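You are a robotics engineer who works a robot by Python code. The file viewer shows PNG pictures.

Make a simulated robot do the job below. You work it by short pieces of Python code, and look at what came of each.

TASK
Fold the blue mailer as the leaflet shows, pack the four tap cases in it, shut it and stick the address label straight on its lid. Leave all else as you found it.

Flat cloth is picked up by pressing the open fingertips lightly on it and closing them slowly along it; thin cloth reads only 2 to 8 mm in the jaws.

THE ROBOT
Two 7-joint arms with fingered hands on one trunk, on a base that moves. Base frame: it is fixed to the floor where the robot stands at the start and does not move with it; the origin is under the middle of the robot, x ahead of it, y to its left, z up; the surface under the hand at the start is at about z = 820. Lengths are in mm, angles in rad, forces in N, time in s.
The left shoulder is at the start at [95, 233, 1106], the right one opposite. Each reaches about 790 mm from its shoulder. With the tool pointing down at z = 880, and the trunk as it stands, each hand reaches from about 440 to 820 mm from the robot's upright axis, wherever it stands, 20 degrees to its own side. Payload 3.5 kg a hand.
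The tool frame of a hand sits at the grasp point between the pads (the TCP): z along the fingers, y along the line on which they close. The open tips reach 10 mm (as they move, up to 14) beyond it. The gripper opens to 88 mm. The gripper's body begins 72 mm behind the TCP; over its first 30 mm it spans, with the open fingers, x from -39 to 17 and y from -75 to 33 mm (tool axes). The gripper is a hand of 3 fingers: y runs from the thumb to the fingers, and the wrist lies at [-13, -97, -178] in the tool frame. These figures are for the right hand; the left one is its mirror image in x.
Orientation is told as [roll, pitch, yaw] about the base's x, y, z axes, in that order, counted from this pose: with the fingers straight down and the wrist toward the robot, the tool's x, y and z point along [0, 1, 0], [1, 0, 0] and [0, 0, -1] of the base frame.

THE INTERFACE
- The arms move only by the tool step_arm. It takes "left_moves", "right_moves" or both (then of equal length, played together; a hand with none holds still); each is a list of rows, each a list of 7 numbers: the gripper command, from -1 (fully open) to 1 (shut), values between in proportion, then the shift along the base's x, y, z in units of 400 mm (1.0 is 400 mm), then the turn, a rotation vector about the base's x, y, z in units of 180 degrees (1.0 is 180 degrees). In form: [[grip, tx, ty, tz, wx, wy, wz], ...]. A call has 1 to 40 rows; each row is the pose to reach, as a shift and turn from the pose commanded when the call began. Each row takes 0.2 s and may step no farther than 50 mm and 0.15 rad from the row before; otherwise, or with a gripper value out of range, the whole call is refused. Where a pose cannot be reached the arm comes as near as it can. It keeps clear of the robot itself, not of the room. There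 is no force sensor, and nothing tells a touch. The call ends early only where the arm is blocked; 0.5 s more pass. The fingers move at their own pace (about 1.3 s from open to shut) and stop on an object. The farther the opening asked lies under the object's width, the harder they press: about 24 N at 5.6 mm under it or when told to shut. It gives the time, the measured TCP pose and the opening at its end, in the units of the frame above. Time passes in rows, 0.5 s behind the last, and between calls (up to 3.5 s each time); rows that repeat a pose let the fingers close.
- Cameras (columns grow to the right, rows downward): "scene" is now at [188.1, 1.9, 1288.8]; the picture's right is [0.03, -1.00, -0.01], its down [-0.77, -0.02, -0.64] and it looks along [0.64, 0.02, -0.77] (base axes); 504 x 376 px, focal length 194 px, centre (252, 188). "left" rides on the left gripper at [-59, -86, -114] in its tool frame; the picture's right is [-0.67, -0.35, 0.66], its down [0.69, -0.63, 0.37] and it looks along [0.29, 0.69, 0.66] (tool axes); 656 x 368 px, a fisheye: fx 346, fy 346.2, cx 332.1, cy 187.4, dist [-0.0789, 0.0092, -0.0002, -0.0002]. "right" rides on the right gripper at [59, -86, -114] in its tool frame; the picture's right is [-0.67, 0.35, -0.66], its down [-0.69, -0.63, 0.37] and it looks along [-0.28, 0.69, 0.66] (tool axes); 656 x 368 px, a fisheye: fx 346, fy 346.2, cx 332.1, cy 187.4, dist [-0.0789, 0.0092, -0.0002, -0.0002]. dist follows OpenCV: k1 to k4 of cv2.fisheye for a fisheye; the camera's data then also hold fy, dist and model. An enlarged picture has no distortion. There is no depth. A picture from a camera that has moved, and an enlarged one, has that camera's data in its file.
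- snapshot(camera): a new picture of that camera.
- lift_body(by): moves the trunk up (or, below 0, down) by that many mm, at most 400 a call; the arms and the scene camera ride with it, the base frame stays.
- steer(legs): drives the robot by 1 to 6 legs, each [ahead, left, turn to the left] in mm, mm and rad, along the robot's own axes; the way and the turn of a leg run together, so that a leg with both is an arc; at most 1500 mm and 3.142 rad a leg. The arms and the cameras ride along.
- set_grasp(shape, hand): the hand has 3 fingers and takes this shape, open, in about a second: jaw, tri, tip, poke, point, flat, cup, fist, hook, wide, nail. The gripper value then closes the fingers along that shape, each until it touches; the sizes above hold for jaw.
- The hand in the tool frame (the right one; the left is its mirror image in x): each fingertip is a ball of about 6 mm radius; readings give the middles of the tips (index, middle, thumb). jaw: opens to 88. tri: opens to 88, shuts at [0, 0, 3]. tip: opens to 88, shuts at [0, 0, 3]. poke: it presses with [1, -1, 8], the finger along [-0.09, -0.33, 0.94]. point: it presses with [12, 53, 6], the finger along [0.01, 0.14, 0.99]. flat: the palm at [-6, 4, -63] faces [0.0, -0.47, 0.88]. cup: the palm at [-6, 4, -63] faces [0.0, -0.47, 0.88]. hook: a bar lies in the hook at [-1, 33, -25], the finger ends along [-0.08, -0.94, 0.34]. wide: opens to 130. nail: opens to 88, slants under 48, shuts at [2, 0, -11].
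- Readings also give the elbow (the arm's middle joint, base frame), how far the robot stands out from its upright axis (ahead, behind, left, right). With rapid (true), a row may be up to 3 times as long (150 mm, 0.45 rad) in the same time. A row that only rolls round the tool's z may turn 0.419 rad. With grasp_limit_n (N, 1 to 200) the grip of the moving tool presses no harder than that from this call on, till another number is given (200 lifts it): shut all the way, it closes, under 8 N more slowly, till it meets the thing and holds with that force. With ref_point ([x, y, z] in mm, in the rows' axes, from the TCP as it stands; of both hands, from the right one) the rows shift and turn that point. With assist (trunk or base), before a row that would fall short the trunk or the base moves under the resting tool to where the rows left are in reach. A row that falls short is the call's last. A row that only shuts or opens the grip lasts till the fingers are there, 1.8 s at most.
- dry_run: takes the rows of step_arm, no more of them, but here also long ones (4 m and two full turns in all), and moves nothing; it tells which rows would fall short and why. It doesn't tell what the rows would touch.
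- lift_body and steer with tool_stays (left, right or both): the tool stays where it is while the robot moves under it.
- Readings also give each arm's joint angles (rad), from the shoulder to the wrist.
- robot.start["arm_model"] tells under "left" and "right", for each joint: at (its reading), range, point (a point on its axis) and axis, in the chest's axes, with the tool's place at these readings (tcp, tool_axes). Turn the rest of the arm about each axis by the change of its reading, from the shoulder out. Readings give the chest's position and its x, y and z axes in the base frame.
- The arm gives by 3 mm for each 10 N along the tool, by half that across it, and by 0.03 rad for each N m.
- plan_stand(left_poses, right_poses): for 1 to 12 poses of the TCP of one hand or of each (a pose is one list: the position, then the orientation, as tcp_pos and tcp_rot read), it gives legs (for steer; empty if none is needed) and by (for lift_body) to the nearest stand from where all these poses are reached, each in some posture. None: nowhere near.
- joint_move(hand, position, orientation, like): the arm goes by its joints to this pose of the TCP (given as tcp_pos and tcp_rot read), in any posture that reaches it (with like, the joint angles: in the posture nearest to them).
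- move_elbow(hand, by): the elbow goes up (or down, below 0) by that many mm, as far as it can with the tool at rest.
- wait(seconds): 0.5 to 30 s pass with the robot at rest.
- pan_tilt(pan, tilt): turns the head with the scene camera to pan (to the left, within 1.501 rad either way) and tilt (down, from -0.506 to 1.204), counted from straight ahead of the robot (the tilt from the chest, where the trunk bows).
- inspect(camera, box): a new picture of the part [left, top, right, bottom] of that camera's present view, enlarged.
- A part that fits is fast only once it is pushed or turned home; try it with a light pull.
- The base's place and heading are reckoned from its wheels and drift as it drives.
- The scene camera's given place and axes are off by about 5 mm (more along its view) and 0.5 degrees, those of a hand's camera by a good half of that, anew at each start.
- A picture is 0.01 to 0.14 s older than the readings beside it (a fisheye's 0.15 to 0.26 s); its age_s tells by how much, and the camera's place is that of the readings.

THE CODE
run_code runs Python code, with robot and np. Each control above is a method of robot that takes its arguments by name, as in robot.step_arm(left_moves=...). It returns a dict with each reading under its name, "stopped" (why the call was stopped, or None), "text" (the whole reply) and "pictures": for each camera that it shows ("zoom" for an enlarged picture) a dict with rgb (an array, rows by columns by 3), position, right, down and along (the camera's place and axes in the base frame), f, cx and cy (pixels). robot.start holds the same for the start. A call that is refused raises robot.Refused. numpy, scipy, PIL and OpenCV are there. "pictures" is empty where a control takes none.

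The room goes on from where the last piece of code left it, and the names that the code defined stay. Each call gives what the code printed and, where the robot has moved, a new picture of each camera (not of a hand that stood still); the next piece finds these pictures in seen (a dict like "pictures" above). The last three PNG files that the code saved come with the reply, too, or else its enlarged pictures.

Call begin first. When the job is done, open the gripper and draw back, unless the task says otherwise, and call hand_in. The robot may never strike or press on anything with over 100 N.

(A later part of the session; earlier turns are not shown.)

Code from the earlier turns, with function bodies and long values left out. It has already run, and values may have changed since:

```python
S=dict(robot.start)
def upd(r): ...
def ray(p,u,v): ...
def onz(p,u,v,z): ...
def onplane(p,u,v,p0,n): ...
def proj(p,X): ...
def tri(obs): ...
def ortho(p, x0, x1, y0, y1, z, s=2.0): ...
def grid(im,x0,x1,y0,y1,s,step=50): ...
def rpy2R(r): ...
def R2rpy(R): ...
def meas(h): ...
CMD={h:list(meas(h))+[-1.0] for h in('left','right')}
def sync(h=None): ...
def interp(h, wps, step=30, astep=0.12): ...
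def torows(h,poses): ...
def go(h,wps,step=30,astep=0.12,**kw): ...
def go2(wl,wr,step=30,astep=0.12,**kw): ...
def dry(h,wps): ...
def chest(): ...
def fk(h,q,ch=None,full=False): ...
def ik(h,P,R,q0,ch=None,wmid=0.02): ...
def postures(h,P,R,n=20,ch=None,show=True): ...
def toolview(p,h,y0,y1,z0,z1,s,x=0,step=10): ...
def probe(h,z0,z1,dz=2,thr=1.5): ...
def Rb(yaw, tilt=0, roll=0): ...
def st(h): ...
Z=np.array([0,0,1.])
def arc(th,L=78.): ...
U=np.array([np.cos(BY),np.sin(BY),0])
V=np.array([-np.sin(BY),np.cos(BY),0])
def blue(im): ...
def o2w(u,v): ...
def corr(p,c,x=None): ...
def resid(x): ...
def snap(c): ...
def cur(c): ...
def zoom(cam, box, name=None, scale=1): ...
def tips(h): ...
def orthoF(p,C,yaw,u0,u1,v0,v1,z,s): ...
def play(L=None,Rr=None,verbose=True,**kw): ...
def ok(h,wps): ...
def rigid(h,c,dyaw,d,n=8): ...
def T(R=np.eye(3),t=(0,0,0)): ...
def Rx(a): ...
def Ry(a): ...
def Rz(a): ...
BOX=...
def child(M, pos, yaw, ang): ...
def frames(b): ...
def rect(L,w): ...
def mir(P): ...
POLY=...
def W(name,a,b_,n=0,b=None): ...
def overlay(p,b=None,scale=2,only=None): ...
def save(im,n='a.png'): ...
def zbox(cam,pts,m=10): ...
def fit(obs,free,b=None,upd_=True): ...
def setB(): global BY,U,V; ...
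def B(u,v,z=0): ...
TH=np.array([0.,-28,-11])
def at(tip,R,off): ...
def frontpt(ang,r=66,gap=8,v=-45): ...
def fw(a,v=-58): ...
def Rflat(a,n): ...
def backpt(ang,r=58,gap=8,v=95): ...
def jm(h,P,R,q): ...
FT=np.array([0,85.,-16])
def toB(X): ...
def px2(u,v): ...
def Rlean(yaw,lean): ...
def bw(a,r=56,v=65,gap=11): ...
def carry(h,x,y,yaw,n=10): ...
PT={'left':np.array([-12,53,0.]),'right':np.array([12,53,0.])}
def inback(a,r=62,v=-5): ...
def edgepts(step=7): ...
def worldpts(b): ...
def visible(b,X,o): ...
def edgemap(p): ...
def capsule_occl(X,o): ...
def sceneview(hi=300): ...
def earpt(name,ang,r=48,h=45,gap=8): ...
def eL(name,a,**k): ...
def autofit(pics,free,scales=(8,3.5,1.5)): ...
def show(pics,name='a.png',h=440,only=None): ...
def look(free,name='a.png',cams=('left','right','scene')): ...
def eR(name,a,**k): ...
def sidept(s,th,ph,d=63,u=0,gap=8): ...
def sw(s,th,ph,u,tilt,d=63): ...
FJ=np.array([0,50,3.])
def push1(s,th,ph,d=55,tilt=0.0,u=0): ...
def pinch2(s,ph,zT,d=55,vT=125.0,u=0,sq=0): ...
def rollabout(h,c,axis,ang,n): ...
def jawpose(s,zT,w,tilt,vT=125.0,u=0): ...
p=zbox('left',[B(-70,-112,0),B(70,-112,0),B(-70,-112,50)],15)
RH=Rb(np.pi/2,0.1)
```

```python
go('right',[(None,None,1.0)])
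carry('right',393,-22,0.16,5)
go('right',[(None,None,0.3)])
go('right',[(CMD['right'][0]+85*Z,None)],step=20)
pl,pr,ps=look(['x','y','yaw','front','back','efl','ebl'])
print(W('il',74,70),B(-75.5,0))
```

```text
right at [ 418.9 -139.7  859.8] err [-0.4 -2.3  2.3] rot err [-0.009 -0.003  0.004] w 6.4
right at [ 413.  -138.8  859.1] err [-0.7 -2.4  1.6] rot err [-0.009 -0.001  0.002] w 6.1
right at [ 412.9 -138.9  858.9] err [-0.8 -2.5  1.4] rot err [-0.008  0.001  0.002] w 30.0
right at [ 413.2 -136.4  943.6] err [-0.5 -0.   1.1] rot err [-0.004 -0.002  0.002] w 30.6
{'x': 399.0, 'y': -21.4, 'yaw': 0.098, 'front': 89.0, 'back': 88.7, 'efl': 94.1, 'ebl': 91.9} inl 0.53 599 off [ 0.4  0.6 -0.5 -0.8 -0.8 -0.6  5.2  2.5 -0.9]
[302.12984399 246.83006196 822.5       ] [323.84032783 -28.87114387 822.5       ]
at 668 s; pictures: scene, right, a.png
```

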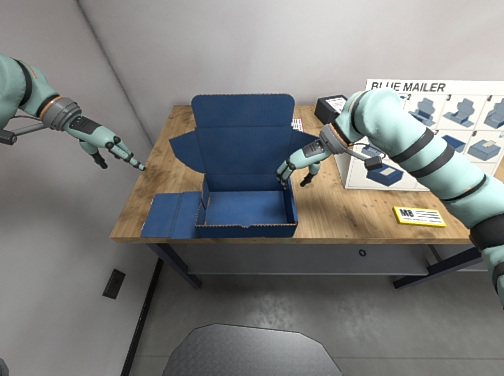

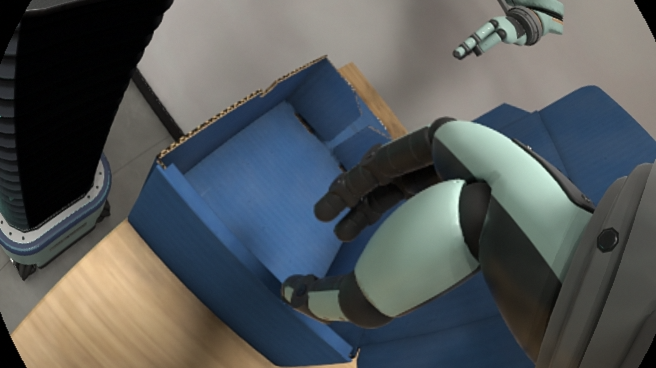

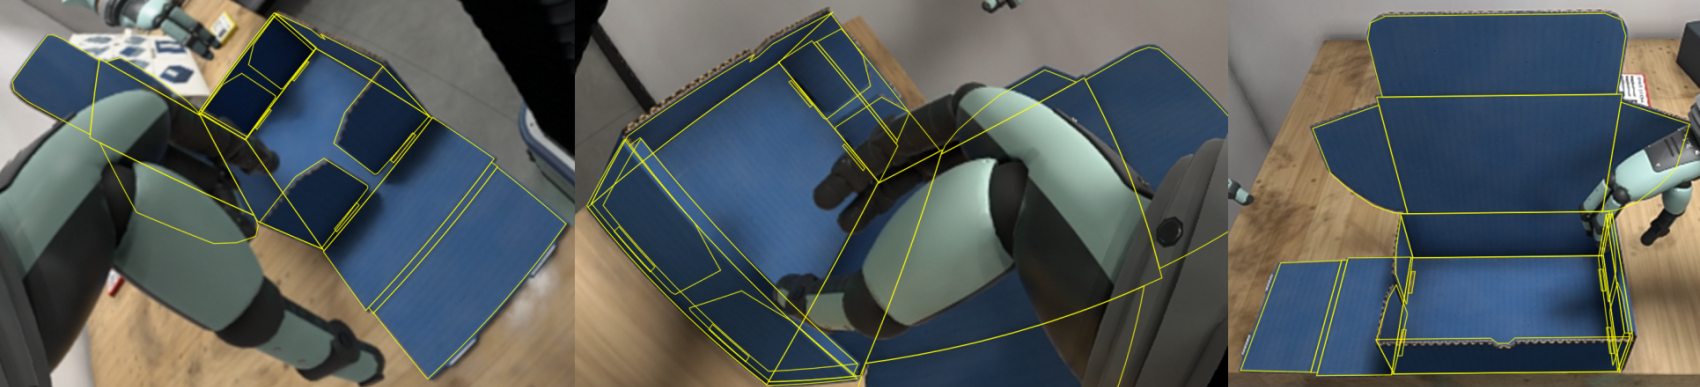

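```python
RH=Rb(np.pi/2)
go('right',[(B(-45,40,125),RH,-1),(B(-50,40,30),RH)],step=25); sync('right')
go('right',[(B(-55,40,14),RH)],step=8)
go('right',[(B(-62,40,14),RH),(B(-73,42,14),Rb(np.pi/2+0.06))],step=3)
go('right',[(CMD['right'][0]+15*U+5*Z,None),(B(-15,-38,25),Rb(np.pi/2+0.05))],step=15)
BOX.update(x=392,yaw=0.15); setB()
pl,pr,ps=look(['x','y','yaw','front','back','efl','ebl'])
print(W('il',74,70),B(-75.5,0))
```

```text
right at [347.1  11.9 854.6] err [ 1.8 -1.5  2.1] rot err [-0.003 -0.003  0.007] w 83.1
right at [338.8  13.3 837.8] err [-1.5  0.3  1.3] rot err [-0.006  0.004 -0.002] w 83.1
right at [320.5  14.4 836.8] err [-1.7  1.2  0.3] rot err [-0.003  0.002 -0.002] w 82.6
right at [386.7 -60.8 847. ] err [-1.1 -0.1 -0.5] rot err [-0.002  0.004 -0.004] w 82.6
{'x': 387.6, 'y': -21.1, 'yaw': 0.105, 'front': 89.2, 'back': 88.5, 'efl': 96.6, 'ebl': 92.5} inl 0.58 534 off [ 0.3  0.3 -1.1 -0.7 -0.3 -0.3  5.6  1.2 -1.3]
[288.9875943  246.55650634 822.5       ] [312.52721426 -28.99455298 822.5       ]
at 679 s; pictures: scene, right, a.png
```

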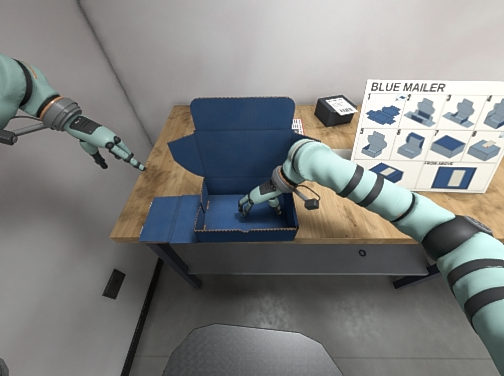

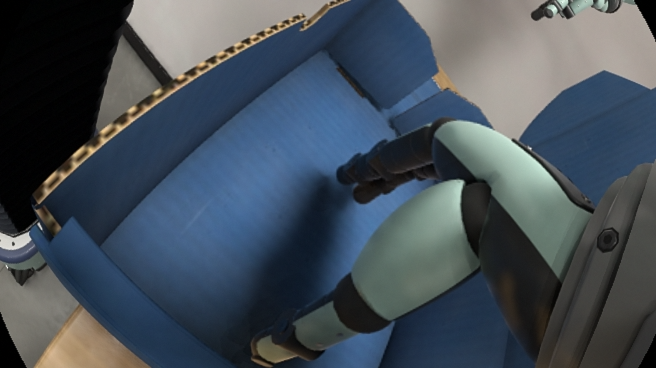

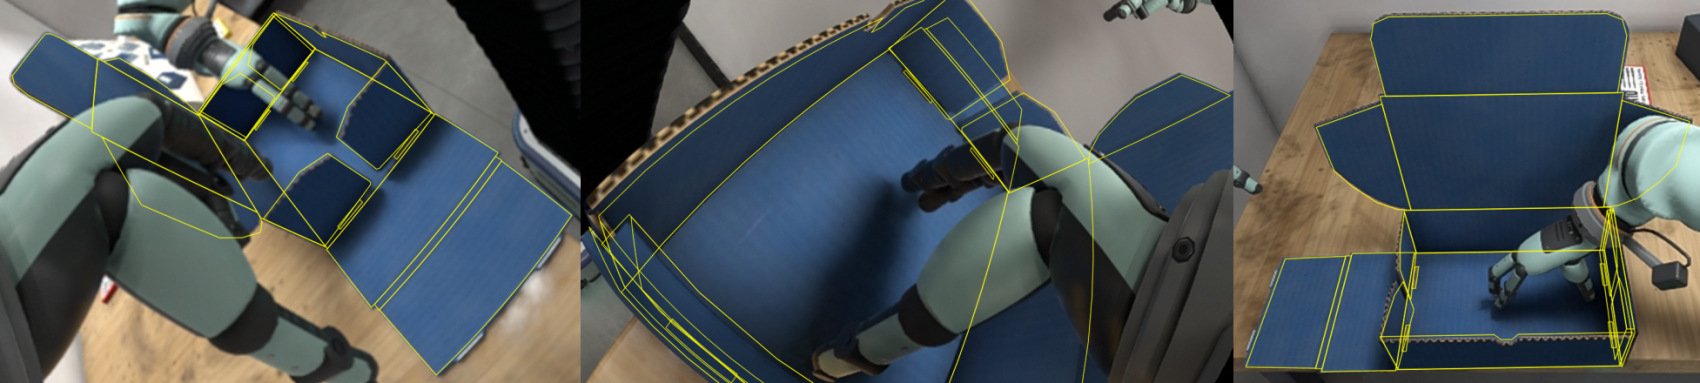

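```python
go('right',[(B(-6,-38,22),Rb(np.pi/2)),(B(-6,-38,2.5),None)],step=5)
RN=Rb(-np.pi/2,0.5)
p0=at(sidept('l',0,0,100,-65,13),RN,TH); p1=at(sidept('l',0,0,63,-65,13),RN,TH)
assert ok('left',[(p0[0]+70*Z,RN),p0,p1])
go('left',[(p0[0]+70*Z,RN,0.0)],step=30); sync('left'); print(S['left_elbow'],meas('left')[0]+meas('left')[1]@np.array([13,-97,-178]))
go('left',[p0],step=15)
print(np.round(tips('left'),1),S['left_elbow'])
```

```text
right at [384.6 -59.8 830.4] err [-1.  -0.3  5.4] rot err [0.016 0.002 0.   ] w 81.5
left at [292.9 243.3 881.7] err [-1.5  0.  -1.6] rot err [-0.004  0.     0.002] w 43.0
[1.3, 449.5, 999.4] [287.61537189 414.62024042 990.71122845]
left at [293.4 244.  814.1] err [-1.   0.7  0.8] rot err [0.005 0.003 0.007] w 42.8
[[295.4 224.5 836.4]
 [299.2 266.5 847.9]
 [288.8 274.2 810.2]] [0.8, 434.6, 958.8]
at 686 s; pictures: scene, right, left
```

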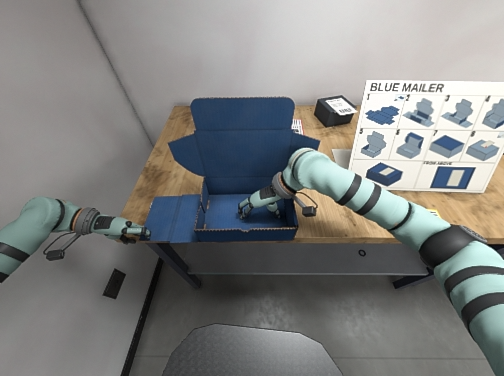

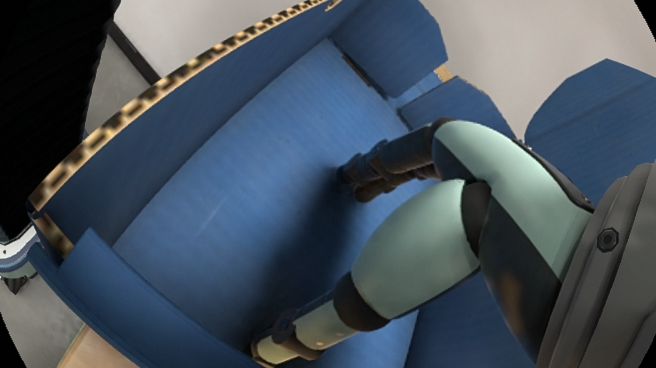

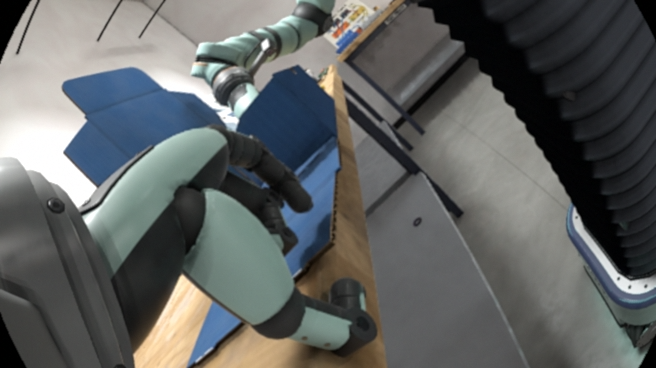

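```python
go('left',[at(sidept('l',0,0,62,-62,13),RN,TH)],step=12)
go('left',[sw('l',th,min(th*0.6,10),u,0.5,d=62) for th,u in ((1,-62),(3,-62),(6,-60),(9,-57),(12,-52))],step=12)
pl=snap('left'); save(pl['rgb'],'b.png')
go('left',[sw('l',th,ph,u,0.5-th/250,d=62) for th,ph,u in ((15,11,-45),(20,12,-35),(25,13,-25),(30,14,-15),(35,15,-10),(40,15,-10),(45,16,-10))],step=20); print(st('right'))
BOX.update(sl=44,il=16)
pl,pr,ps=look(['x','y','yaw','sl','il'])
```

```text
left at [297.3 206.8 814.2] err [-4.   1.   0.9] rot err [0.007 0.003 0.026] w 44.9
left at [312.  204.  857.4] err [ 0.4 -0.1  0.3] rot err [0.001 0.004 0.002] w 44.6
left at [356.8 159.8 932. ] err [-1.6 -1.1  0.4] rot err [ 0.005  0.007 -0.002] w 43.8
right cmd [385.6 -59.5 825. ] err [-0.8 -0.8  7.3] rot [ 0.019 -0.002 -0.008] tips [[5.7, 48.4, 1.6], [-9.7, 50.3, 4.0], [0.0, -50.5, 1.0]]
{'x': 388.5, 'y': -21.0, 'yaw': 0.068, 'sl': 45.6, 'il': 13.2} inl 0.62 467 off [ 0.4 -0.2 -0.3 -0.8  0.2 -0.6  6.4 -0.2 -1.9]
at 691 s; pictures: scene, left, b.png, a.png
```

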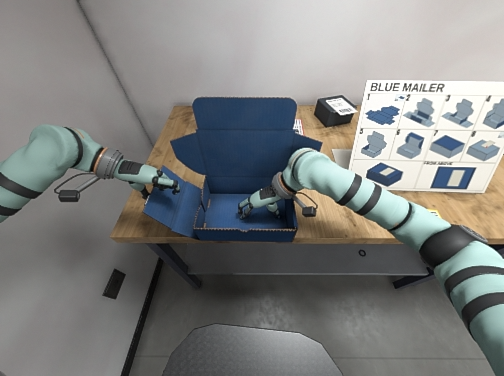

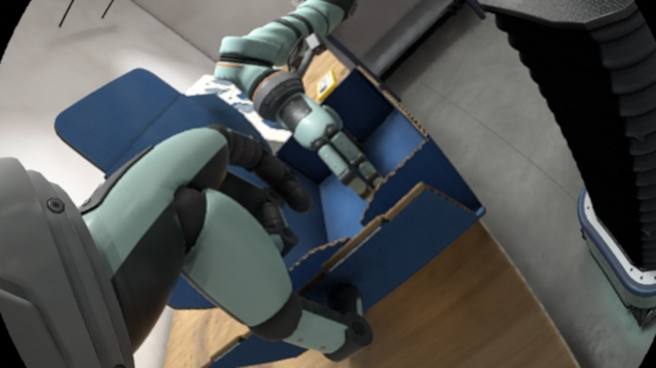

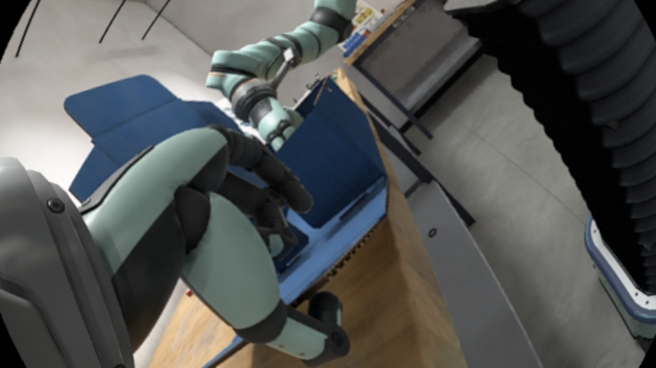

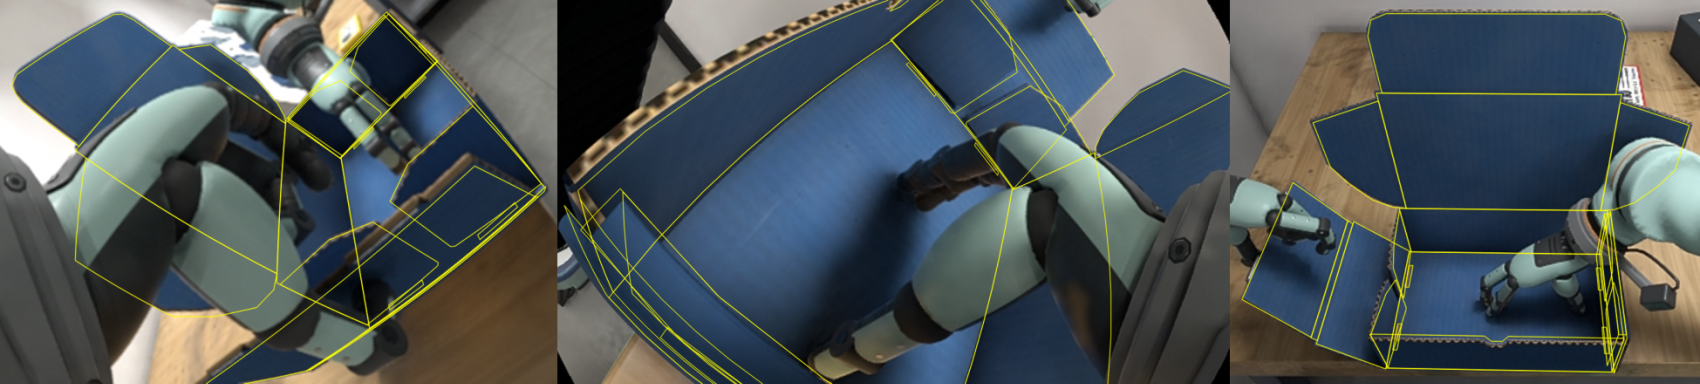

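```python
go('left',[sw('l',th,ph,-10,t) for th,ph,t in ((50,17,0.3),(57,19,0.28),(64,21,0.25),(71,23,0.22),(78,25,0.2),(84,27,0.18),(89,30,0.15),(90,38,0.12),(90,44,0.1))],step=20); print(st('right'))
BOX.update(sl=89,il=42)
save(zbox('scene',[B(-90,40,130),B(80,40,140),B(80,140,0),B(-90,140,0)],12)['rgb'],'b.png')
go('left',[sw('l',th,ph,-10,t) for th,ph,t in ((86,34,0.12),(78,27,0.15),(70,22,0.2),(60,17,0.2),(50,12,0.25),(42,10,0.25))],step=20)
go('left',[(CMD['left'][0]+20*V+20*Z,None),(CMD['left'][0]+60*V+60*Z,Rb(-np.pi/2,0.1))],step=20)
upd(robot.set_grasp(shape='jaw',hand='left')); CMD['left'][2]=-1; sync('left')
BOX.update(sl=52,il=20)
pl,pr,ps=look(['x','y','yaw','sl','il','front','back'])
```

```text
left at [374.6  26.5 950.3] err [-0.6 -0.1  1.1] rot err [-0.     0.004  0.002] w 43.1
right cmd [385.6 -59.5 825. ] err [-0.7 -0.8  7.1] rot [ 0.02  -0.002 -0.008] tips [[5.7, 48.4, 1.6], [-8.3, 50.0, 2.7], [0.0, -50.5, 1.0]]
left at [364.5 172.6 921.1] err [-0.7 -0.9  0.6] rot err [ 0.001  0.006 -0.004] w 43.6
left at [360.8 232.9 981.7] err [-0.3 -0.4  1.2] rot err [-0.001 -0.    -0.001] w 43.6
{'x': 390.4, 'y': -21.7, 'yaw': 0.071, 'sl': 48.8, 'il': 9.8, 'front': 88.4, 'back': 88.5} inl 0.68 484 off [ 0.5 -0.3 -0.6 -0.8  0.2 -0.4  4.9  1.  -1.8]
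at 699 s; pictures: scene, right, left, b.png, a.png
```

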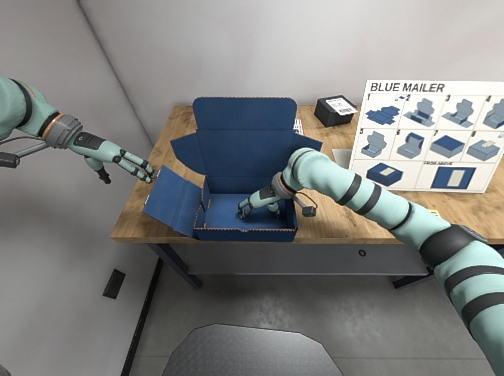

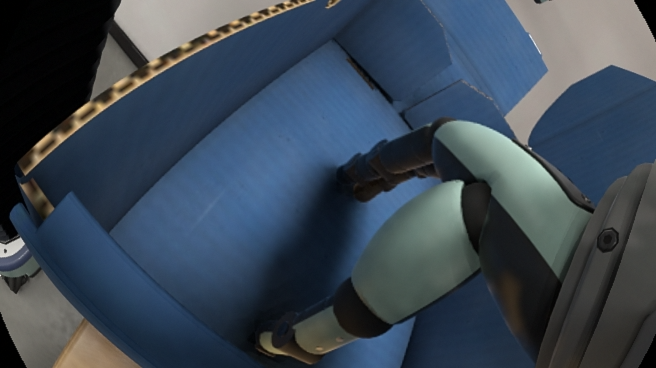

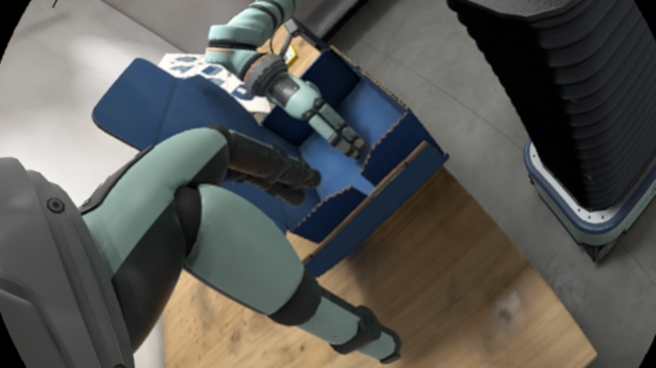

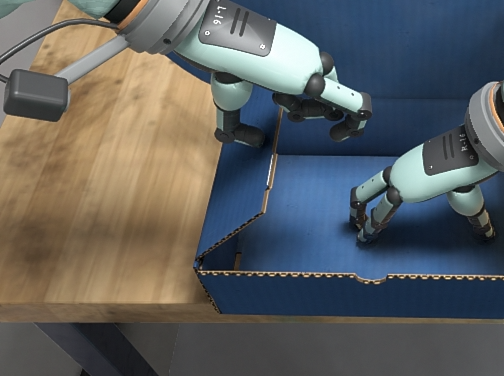

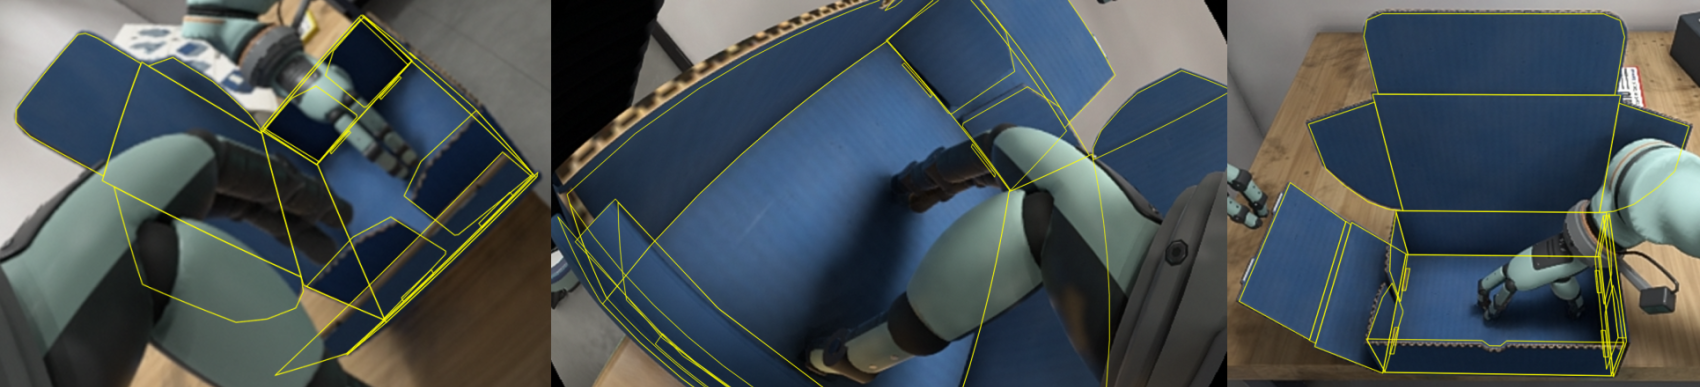

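```python
import inspect as _i
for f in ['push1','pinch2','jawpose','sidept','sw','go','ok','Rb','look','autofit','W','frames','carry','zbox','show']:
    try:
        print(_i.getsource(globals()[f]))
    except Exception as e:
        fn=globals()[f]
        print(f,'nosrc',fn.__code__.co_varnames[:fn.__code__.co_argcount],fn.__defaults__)
print(BOX)
st('l');st('r')
print(CMD)
```

```text
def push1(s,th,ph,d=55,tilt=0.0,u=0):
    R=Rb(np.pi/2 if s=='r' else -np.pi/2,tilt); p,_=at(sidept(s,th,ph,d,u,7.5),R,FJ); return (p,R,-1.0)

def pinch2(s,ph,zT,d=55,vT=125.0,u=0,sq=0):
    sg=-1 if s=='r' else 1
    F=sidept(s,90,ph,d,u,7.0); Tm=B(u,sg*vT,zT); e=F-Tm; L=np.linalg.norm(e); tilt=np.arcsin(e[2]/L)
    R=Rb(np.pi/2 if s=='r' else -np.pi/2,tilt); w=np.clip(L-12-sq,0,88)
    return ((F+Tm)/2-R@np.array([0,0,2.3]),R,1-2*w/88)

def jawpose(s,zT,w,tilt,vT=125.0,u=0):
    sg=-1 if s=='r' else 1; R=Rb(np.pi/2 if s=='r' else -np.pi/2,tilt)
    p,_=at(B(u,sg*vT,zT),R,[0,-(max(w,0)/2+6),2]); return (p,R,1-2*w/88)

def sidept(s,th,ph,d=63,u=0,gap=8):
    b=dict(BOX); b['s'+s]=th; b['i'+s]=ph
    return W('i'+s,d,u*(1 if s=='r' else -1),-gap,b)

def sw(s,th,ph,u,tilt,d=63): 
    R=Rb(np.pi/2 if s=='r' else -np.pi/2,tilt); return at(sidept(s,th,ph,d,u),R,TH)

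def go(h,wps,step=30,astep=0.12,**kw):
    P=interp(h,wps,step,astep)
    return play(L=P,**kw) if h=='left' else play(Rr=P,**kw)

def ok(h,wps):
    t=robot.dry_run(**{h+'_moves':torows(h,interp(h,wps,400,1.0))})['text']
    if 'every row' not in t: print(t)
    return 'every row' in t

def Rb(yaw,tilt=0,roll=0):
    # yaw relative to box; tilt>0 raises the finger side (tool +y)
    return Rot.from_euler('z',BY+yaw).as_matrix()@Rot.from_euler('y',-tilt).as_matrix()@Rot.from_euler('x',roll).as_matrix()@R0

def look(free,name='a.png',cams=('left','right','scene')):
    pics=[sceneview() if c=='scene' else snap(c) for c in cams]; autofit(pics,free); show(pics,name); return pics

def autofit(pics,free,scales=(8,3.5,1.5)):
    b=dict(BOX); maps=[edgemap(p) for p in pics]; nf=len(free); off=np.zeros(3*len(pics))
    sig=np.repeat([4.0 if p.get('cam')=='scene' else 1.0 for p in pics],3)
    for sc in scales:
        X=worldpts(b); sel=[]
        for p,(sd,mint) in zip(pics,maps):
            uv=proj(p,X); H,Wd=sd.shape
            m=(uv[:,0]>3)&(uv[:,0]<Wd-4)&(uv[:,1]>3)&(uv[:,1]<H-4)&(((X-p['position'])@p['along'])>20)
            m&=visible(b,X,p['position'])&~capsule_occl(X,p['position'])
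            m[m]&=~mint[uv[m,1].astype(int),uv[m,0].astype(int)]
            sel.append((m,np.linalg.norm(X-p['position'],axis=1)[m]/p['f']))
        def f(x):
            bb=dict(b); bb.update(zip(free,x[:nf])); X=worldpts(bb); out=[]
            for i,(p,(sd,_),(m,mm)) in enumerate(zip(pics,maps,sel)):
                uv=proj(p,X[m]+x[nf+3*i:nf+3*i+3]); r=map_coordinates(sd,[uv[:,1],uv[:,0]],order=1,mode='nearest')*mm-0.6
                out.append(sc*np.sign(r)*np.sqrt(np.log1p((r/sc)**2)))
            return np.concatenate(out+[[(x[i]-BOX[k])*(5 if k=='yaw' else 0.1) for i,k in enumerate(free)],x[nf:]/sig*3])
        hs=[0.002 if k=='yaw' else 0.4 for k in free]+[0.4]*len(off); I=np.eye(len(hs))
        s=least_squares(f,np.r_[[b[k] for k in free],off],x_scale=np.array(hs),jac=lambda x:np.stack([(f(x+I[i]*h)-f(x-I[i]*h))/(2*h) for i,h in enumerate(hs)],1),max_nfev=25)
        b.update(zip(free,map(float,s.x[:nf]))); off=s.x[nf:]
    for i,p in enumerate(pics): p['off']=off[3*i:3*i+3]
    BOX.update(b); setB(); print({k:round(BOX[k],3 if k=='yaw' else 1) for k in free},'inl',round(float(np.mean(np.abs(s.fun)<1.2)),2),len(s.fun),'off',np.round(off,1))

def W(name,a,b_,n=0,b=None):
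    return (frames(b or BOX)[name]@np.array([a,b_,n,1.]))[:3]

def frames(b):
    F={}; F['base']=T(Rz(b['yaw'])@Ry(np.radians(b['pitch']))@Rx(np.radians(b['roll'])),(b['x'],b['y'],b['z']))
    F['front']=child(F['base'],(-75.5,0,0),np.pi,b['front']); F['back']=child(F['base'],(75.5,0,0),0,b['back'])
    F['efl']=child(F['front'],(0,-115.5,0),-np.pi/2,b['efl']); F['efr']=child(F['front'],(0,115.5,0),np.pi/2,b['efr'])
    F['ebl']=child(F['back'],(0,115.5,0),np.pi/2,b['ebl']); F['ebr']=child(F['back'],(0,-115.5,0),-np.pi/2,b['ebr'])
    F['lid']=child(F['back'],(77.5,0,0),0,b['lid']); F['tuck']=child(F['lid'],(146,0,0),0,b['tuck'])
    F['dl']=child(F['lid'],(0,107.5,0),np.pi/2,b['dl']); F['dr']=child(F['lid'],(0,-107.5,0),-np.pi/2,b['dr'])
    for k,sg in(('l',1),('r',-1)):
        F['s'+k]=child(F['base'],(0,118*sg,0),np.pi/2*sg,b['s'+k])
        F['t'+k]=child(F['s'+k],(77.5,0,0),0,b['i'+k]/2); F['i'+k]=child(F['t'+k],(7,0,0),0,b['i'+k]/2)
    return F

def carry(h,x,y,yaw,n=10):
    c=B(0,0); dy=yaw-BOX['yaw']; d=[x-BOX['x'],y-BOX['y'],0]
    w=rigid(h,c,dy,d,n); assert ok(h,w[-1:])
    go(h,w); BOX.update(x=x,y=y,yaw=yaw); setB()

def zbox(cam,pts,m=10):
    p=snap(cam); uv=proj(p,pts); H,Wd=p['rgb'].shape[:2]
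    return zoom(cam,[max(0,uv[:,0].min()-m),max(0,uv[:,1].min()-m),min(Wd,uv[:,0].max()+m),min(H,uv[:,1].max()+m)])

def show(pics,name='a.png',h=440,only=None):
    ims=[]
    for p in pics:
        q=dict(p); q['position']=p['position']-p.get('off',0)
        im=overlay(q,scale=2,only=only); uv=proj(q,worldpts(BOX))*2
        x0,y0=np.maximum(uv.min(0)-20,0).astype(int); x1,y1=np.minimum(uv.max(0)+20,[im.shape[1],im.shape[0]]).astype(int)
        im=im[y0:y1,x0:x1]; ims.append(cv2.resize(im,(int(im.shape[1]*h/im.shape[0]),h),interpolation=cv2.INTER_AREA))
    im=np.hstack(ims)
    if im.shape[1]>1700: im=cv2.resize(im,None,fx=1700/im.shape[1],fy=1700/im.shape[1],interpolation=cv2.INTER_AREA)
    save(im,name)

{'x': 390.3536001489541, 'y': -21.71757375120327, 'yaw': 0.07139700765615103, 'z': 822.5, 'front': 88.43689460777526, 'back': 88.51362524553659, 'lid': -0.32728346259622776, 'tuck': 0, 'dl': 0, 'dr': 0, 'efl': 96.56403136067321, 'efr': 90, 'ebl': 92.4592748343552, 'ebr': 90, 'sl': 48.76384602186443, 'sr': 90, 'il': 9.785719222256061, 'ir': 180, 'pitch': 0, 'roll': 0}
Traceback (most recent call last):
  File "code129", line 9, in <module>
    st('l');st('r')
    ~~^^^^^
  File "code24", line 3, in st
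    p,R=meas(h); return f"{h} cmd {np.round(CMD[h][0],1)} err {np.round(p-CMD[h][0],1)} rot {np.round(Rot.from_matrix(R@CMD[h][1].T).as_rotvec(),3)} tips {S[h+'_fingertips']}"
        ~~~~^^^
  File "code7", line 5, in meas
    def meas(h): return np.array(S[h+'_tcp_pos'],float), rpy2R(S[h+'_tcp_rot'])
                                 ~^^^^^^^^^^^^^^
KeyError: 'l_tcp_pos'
at 699 s; pictures: none, as the robot has not moved
```

```python
print(st('left'));print(st('right'))
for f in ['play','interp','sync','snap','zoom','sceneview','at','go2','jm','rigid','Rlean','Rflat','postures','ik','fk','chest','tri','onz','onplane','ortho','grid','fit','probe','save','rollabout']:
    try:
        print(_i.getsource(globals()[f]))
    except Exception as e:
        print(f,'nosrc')
print(TH,PT,FJ,FT,POLY)
pics=look(['x','y','yaw','sl','il','lid'])
```

```text
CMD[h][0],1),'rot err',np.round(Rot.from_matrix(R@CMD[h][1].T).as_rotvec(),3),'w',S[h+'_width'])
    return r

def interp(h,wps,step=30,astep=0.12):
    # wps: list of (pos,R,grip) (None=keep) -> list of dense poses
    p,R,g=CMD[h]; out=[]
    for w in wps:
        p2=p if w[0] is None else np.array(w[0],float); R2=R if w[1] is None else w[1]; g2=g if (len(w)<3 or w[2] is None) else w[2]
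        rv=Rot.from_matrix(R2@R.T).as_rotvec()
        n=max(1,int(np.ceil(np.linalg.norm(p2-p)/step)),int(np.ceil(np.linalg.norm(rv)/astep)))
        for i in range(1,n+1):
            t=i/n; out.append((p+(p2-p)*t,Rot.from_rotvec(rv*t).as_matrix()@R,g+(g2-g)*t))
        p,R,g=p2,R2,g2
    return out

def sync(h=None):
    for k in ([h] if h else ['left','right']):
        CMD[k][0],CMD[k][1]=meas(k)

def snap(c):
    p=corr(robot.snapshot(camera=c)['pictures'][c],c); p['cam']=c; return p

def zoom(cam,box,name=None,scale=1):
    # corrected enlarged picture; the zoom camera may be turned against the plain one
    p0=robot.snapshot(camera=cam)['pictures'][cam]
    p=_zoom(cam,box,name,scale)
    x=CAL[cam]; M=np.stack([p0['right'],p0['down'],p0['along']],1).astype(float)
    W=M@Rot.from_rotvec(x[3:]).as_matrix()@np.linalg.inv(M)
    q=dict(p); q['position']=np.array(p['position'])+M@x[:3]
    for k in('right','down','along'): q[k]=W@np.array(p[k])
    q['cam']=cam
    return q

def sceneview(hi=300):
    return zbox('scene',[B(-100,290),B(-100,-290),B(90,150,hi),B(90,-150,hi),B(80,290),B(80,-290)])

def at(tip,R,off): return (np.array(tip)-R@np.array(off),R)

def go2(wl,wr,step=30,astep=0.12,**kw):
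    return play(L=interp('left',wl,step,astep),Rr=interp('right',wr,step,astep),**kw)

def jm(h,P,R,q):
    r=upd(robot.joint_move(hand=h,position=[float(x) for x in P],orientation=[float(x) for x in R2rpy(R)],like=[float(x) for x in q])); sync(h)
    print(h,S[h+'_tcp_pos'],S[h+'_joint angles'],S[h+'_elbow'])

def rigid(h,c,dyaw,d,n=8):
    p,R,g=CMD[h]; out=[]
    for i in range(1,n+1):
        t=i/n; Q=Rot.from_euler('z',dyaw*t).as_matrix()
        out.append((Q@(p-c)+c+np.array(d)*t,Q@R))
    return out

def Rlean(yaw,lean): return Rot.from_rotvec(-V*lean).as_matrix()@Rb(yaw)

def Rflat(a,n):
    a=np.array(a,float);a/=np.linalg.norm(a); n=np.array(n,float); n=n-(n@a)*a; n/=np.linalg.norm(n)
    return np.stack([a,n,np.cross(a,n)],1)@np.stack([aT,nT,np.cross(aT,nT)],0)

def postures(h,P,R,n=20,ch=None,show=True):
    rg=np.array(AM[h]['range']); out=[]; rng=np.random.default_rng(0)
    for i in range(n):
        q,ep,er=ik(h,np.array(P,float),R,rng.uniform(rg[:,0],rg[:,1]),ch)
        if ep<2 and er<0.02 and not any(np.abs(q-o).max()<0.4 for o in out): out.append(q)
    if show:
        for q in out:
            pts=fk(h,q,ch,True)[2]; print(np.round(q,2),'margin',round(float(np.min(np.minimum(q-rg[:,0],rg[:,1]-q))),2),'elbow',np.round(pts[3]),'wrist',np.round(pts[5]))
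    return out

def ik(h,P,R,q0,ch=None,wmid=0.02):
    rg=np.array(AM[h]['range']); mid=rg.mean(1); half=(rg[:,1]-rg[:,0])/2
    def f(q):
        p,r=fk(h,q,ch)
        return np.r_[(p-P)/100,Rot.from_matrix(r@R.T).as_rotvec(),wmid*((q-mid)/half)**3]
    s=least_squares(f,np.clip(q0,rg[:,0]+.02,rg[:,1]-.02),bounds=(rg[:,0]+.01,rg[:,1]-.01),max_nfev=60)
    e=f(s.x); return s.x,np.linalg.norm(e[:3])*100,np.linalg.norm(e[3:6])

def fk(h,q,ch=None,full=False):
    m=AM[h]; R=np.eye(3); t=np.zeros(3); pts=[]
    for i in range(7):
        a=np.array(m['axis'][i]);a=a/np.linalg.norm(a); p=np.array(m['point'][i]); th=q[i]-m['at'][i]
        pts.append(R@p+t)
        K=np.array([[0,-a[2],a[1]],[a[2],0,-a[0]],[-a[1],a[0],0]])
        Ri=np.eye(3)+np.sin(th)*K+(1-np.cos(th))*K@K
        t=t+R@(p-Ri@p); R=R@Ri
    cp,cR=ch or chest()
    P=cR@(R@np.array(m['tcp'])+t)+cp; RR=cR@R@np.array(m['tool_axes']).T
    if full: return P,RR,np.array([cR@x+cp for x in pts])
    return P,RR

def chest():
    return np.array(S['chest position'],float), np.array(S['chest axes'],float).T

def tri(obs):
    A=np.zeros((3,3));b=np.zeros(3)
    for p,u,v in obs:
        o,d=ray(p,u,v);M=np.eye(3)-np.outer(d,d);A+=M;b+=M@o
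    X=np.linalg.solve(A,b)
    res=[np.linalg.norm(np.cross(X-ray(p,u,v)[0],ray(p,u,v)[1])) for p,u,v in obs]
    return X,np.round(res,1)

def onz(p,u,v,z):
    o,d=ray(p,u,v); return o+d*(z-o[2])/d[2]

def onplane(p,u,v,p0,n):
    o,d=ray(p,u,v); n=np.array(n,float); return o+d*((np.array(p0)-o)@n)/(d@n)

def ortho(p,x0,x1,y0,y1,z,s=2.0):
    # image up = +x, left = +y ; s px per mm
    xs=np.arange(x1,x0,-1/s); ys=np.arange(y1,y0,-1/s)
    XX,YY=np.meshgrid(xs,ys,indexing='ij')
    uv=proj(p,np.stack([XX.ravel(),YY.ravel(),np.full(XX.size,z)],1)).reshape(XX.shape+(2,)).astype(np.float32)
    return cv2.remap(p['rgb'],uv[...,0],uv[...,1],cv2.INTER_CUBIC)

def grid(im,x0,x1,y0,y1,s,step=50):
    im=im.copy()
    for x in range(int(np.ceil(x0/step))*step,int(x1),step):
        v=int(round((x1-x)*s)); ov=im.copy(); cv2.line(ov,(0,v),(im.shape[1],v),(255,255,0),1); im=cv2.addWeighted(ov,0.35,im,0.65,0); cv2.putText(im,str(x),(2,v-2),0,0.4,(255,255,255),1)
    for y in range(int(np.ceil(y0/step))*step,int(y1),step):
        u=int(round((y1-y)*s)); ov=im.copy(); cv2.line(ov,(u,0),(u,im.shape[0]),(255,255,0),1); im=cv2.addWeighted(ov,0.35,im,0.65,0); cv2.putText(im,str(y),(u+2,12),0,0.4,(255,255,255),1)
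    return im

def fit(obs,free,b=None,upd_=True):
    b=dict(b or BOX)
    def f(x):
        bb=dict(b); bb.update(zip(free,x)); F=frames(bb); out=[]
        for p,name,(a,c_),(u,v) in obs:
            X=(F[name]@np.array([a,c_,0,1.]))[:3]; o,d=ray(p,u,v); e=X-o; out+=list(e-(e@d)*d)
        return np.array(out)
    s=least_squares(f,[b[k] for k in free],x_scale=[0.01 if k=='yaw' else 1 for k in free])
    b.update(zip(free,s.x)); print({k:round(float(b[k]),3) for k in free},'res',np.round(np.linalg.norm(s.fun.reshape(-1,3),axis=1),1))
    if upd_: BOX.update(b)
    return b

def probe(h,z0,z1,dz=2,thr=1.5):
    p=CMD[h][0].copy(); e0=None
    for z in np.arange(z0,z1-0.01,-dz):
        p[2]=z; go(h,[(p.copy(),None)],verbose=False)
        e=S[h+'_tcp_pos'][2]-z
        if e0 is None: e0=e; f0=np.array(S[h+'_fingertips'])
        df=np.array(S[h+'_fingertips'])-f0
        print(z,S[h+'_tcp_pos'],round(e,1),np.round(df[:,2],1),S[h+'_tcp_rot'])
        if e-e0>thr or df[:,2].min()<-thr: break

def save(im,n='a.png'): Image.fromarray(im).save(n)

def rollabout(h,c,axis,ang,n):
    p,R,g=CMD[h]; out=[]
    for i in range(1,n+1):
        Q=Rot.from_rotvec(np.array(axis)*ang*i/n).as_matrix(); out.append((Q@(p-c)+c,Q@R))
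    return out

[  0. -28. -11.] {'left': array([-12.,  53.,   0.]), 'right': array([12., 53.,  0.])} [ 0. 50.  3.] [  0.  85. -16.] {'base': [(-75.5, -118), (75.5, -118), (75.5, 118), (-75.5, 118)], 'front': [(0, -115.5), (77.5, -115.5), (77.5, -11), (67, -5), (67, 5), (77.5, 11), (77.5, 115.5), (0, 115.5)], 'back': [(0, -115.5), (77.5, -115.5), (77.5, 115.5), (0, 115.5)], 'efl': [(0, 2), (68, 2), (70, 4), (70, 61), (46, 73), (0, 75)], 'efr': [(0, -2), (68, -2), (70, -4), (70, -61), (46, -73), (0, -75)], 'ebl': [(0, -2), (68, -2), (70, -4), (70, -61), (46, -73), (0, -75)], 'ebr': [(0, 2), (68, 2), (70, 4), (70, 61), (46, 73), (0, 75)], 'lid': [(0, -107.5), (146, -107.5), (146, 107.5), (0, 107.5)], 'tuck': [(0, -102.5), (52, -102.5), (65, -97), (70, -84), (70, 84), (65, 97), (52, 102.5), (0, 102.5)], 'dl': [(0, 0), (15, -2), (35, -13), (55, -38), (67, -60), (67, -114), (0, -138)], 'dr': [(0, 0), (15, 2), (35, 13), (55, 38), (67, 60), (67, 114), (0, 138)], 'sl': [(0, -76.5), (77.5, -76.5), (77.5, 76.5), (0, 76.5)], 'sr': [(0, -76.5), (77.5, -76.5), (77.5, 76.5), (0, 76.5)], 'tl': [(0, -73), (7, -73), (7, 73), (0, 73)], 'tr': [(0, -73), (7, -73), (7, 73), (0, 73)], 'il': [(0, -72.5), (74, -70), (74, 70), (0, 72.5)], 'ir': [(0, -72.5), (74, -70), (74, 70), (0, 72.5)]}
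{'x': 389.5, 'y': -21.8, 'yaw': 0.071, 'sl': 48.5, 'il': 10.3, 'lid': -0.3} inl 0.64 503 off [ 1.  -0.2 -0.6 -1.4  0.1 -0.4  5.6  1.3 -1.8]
at 699 s; pictures: a.png
```

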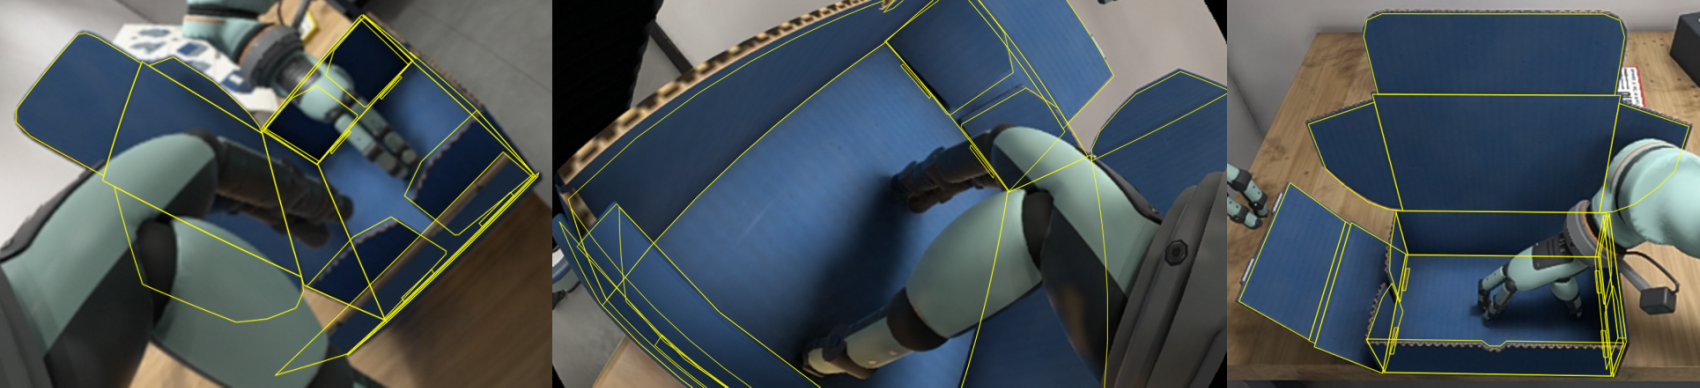

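```python
print(st('left'));print(st('right'))
w=[push1('l',38,10)]+[push1('l',a,b) for a,b in[(50,15),(62,23),(74,25),(86,28)]]+[push1('l',90,38,tilt=.05),push1('l',90,50,tilt=.1),push1('l',90,62,tilt=.2),push1('l',90,74,tilt=.28)]
for x in w: print(np.round(toB(x[0]),1),np.round(toB(x[0]+x[1]@FJ),1))
print(np.round(toB(CMD['left'][0]),1),np.round(toB(CMD['left'][0]+CMD['left'][1]@FJ),1))
print('edge',toB(W('il',74,0)),toB(W('il',55,0)))
print(ok('left',w))
print(S['left_joint angles'],S['left_elbow'])
```

```text
left cmd [360.8 232.7 981.4] err [0. 0. 0.] rot [0. 0. 0.] tips [[-3.4, 48.1, 2.3], [9.1, 46.7, 2.9], [-1.2, -48.4, 1.1]]
right cmd [385.6 -59.5 825. ] err [-0.7 -0.4  6.9] rot [ 0.015 -0.003 -0.007] tips [[5.7, 48.4, 1.6], [-8.3, 50.0, 2.7], [0.6, -45.2, 0.9]]
[ -0.  276.6  91.3] [ -0.  226.6  88.3]
[ -0.  251.6 114.9] [ -0.  201.6 111.9]
[ -0.  218.6 132.3] [ -0.  168.6 129.3]
[ -0.  188.6 140. ] [  0.  138.6 137. ]
[ -0.  156.7 140.5] [  0.  106.7 137.5]
[ -0.  137.9 132.6] [ -0.   87.8 132.1]
[ -0.  127.8 122.9] [ -0.   77.7 124.9]
[ -0.  119.  108.9] [  0.   69.4 115.9]
[ -0.  111.9  94.5] [ -0.   63.  105.5]
[-10.7 255.9 158.9] [-10.9 205.9 161.1]
edge [  0.  211.8 127. ] [  0.  202.  110.8]
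True
[0.654, 1.506, -0.241, 1.857, 2.702, -1.62, -0.532] [102.3, 455.8, 1094.6]
at 699 s; pictures: scene, right
```

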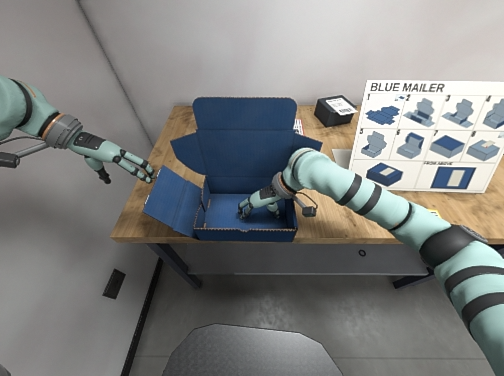

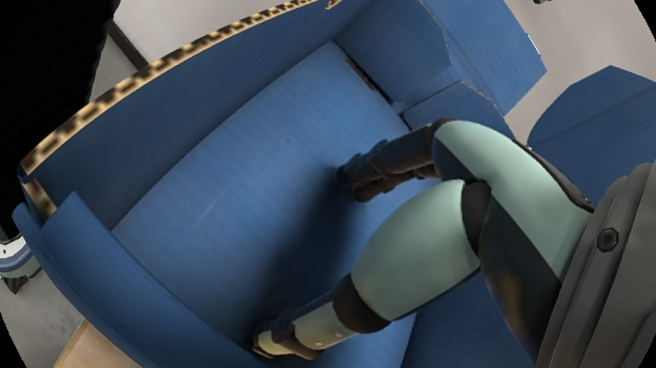

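```python
R=Rb(-np.pi/2,0)
go('left',[(B(0,286,160),R,-1),(B(0,286,91),R,-1),push1('l',38,10)],step=25,grasp_limit_n=200)
print(S['left_elbow'])
go('left',[push1('l',a,b) for a,b in[(50,15),(62,23),(74,25)]],step=14)
BOX.update(sl=74,il=25)
pics=look(['x','y','yaw','sl','il'])
```

```text
left at [371.4 254.1 912.8] err [ 1.4  0.  -1. ] rot err [0.001 0.006 0.001] w 87.9
[106.0, 451.7, 1066.2]
left at [376.3 166.1 961.6] err [ 0.1 -0.2 -0.9] rot err [ 0.002 -0.001  0.   ] w 87.8
{'x': 388.4, 'y': -22.1, 'yaw': 0.071, 'sl': 83.6, 'il': 11.1} inl 0.7 431 off [ 0.2 -0.1 -0.4 -0.6  0.  -0.   6.6  1.2 -1.8]
at 704 s; pictures: scene, left, a.png
```

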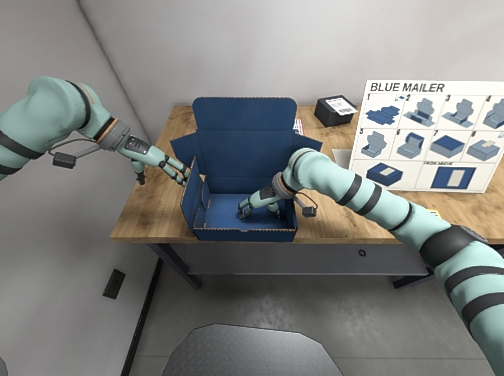

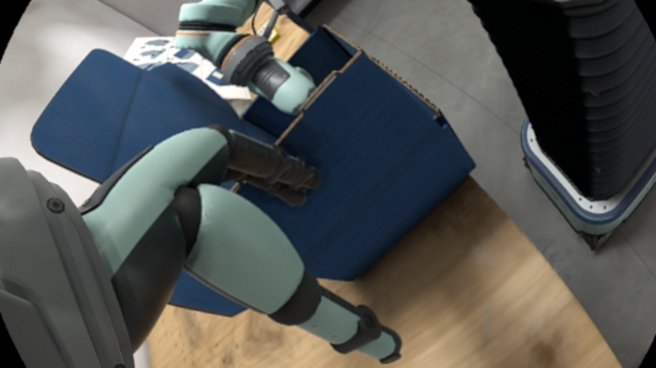

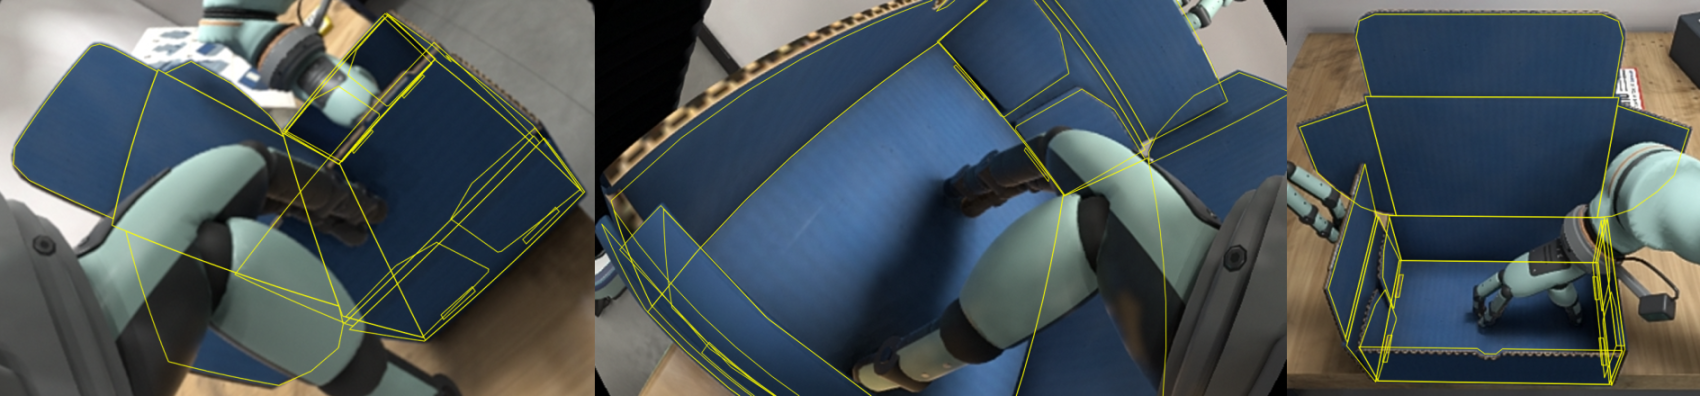

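```python
go('left',[push1('l',86,28),push1('l',90,38,tilt=.05),push1('l',90,50,tilt=.1),push1('l',90,62,tilt=.2),push1('l',90,74,tilt=.28)],step=14)
BOX.update(sl=90,il=74)
pics=look(['x','y','yaw','sl','il'])
print(st('right'))
```

```text
left at [380.6  90.8 919.3] err [0.2 1.3 2.3] rot err [0.002 0.001 0.002] w 87.7
{'x': 390.1, 'y': -23.0, 'yaw': 0.071, 'sl': 91.4, 'il': 74.7} inl 0.73 349 off [ 0.1 -0.1 -0.5 -0.4  0.  -0.2  5.1  2.1 -2. ]
right cmd [385.6 -59.5 825. ] err [-0.7 -1.1  6.5] rot [ 0.022 -0.005 -0.004] tips [[5.7, 48.4, 1.6], [-8.3, 50.0, 2.7], [1.0, -49.9, 0.0]]
at 709 s; pictures: scene, left, a.png
```

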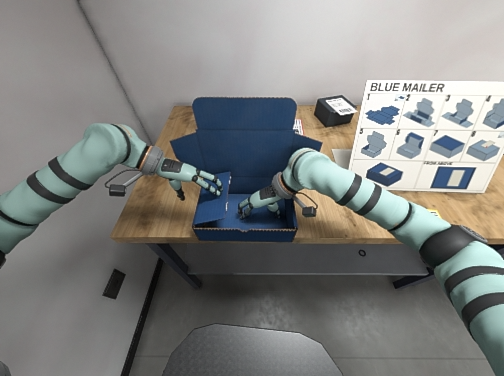

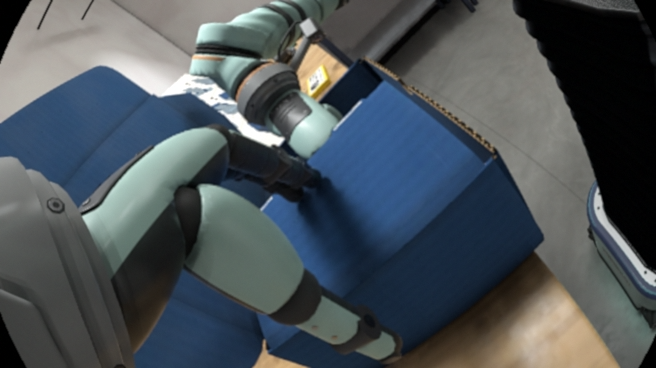

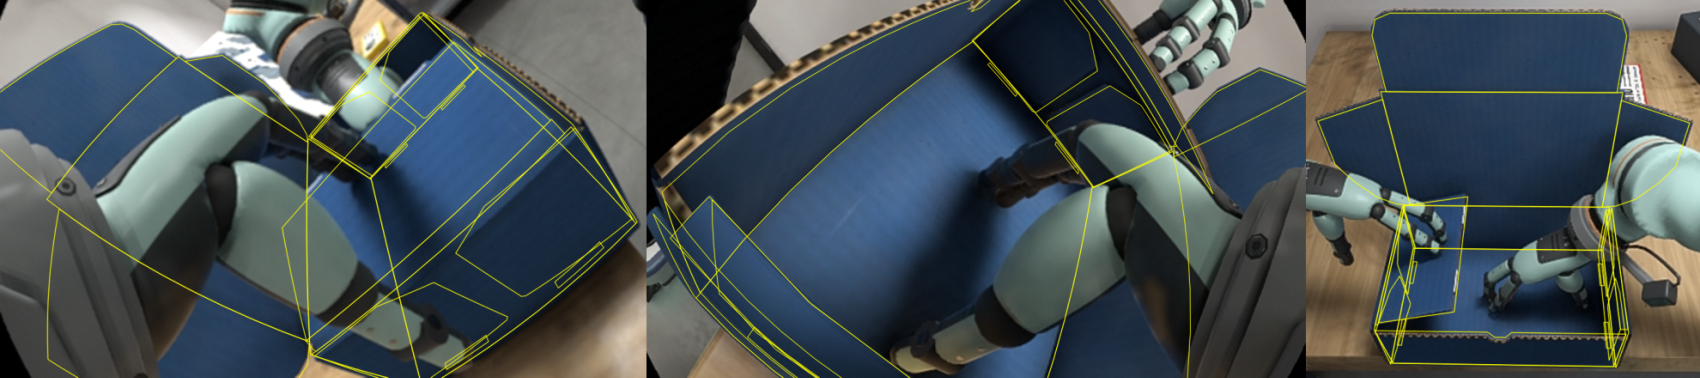

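```python
w=[pinch2('l',84,61,vT=135),pinch2('l',92,57,vT=128),pinch2('l',100,54),pinch2('l',108,51)]
for x in w: print(np.round(toB(x[0]),1),round(x[2],2))
assert ok('left',w)
go('left',w,step=6)
BOX.update(sl=90,il=108)
pics=look(['x','y','yaw','sl','il'])
print(st('left'));print(st('right'))
```

```text
[ 0.  98.1 80.3] -0.62
[ 0.  93.8 74.3] -0.47
[ 0.  91.9 68.8] -0.37
[-0.  92.1 63.3] -0.32
left at [383.5  69.5 886.6] err [-0.   0.6  0.8] rot err [0.003 0.001 0.001] w 65.6
{'x': 388.1, 'y': -25.7, 'yaw': 0.067, 'sl': 91.5, 'il': 106.2} inl 0.62 382 off [-0.2 -0.2  0.2 -0.2  0.1 -0.1  5.8  1.6 -1.2]
left cmd [383.5  68.9 885.8] err [-0.   0.6  0.8] rot [0.003 0.001 0.001] tips [[-4.8, 36.5, 4.4], [9.4, 37.9, 4.0], [-0.6, -34.4, 3.7]]
right cmd [385.6 -59.5 825. ] err [-1.7 -2.6  6.6] rot [ 0.021 -0.003 -0.002] tips [[5.7, 48.4, 1.6], [-8.2, 49.4, 4.2], [1.0, -49.9, 0.0]]
at 713 s; pictures: scene, right, left, a.png
```

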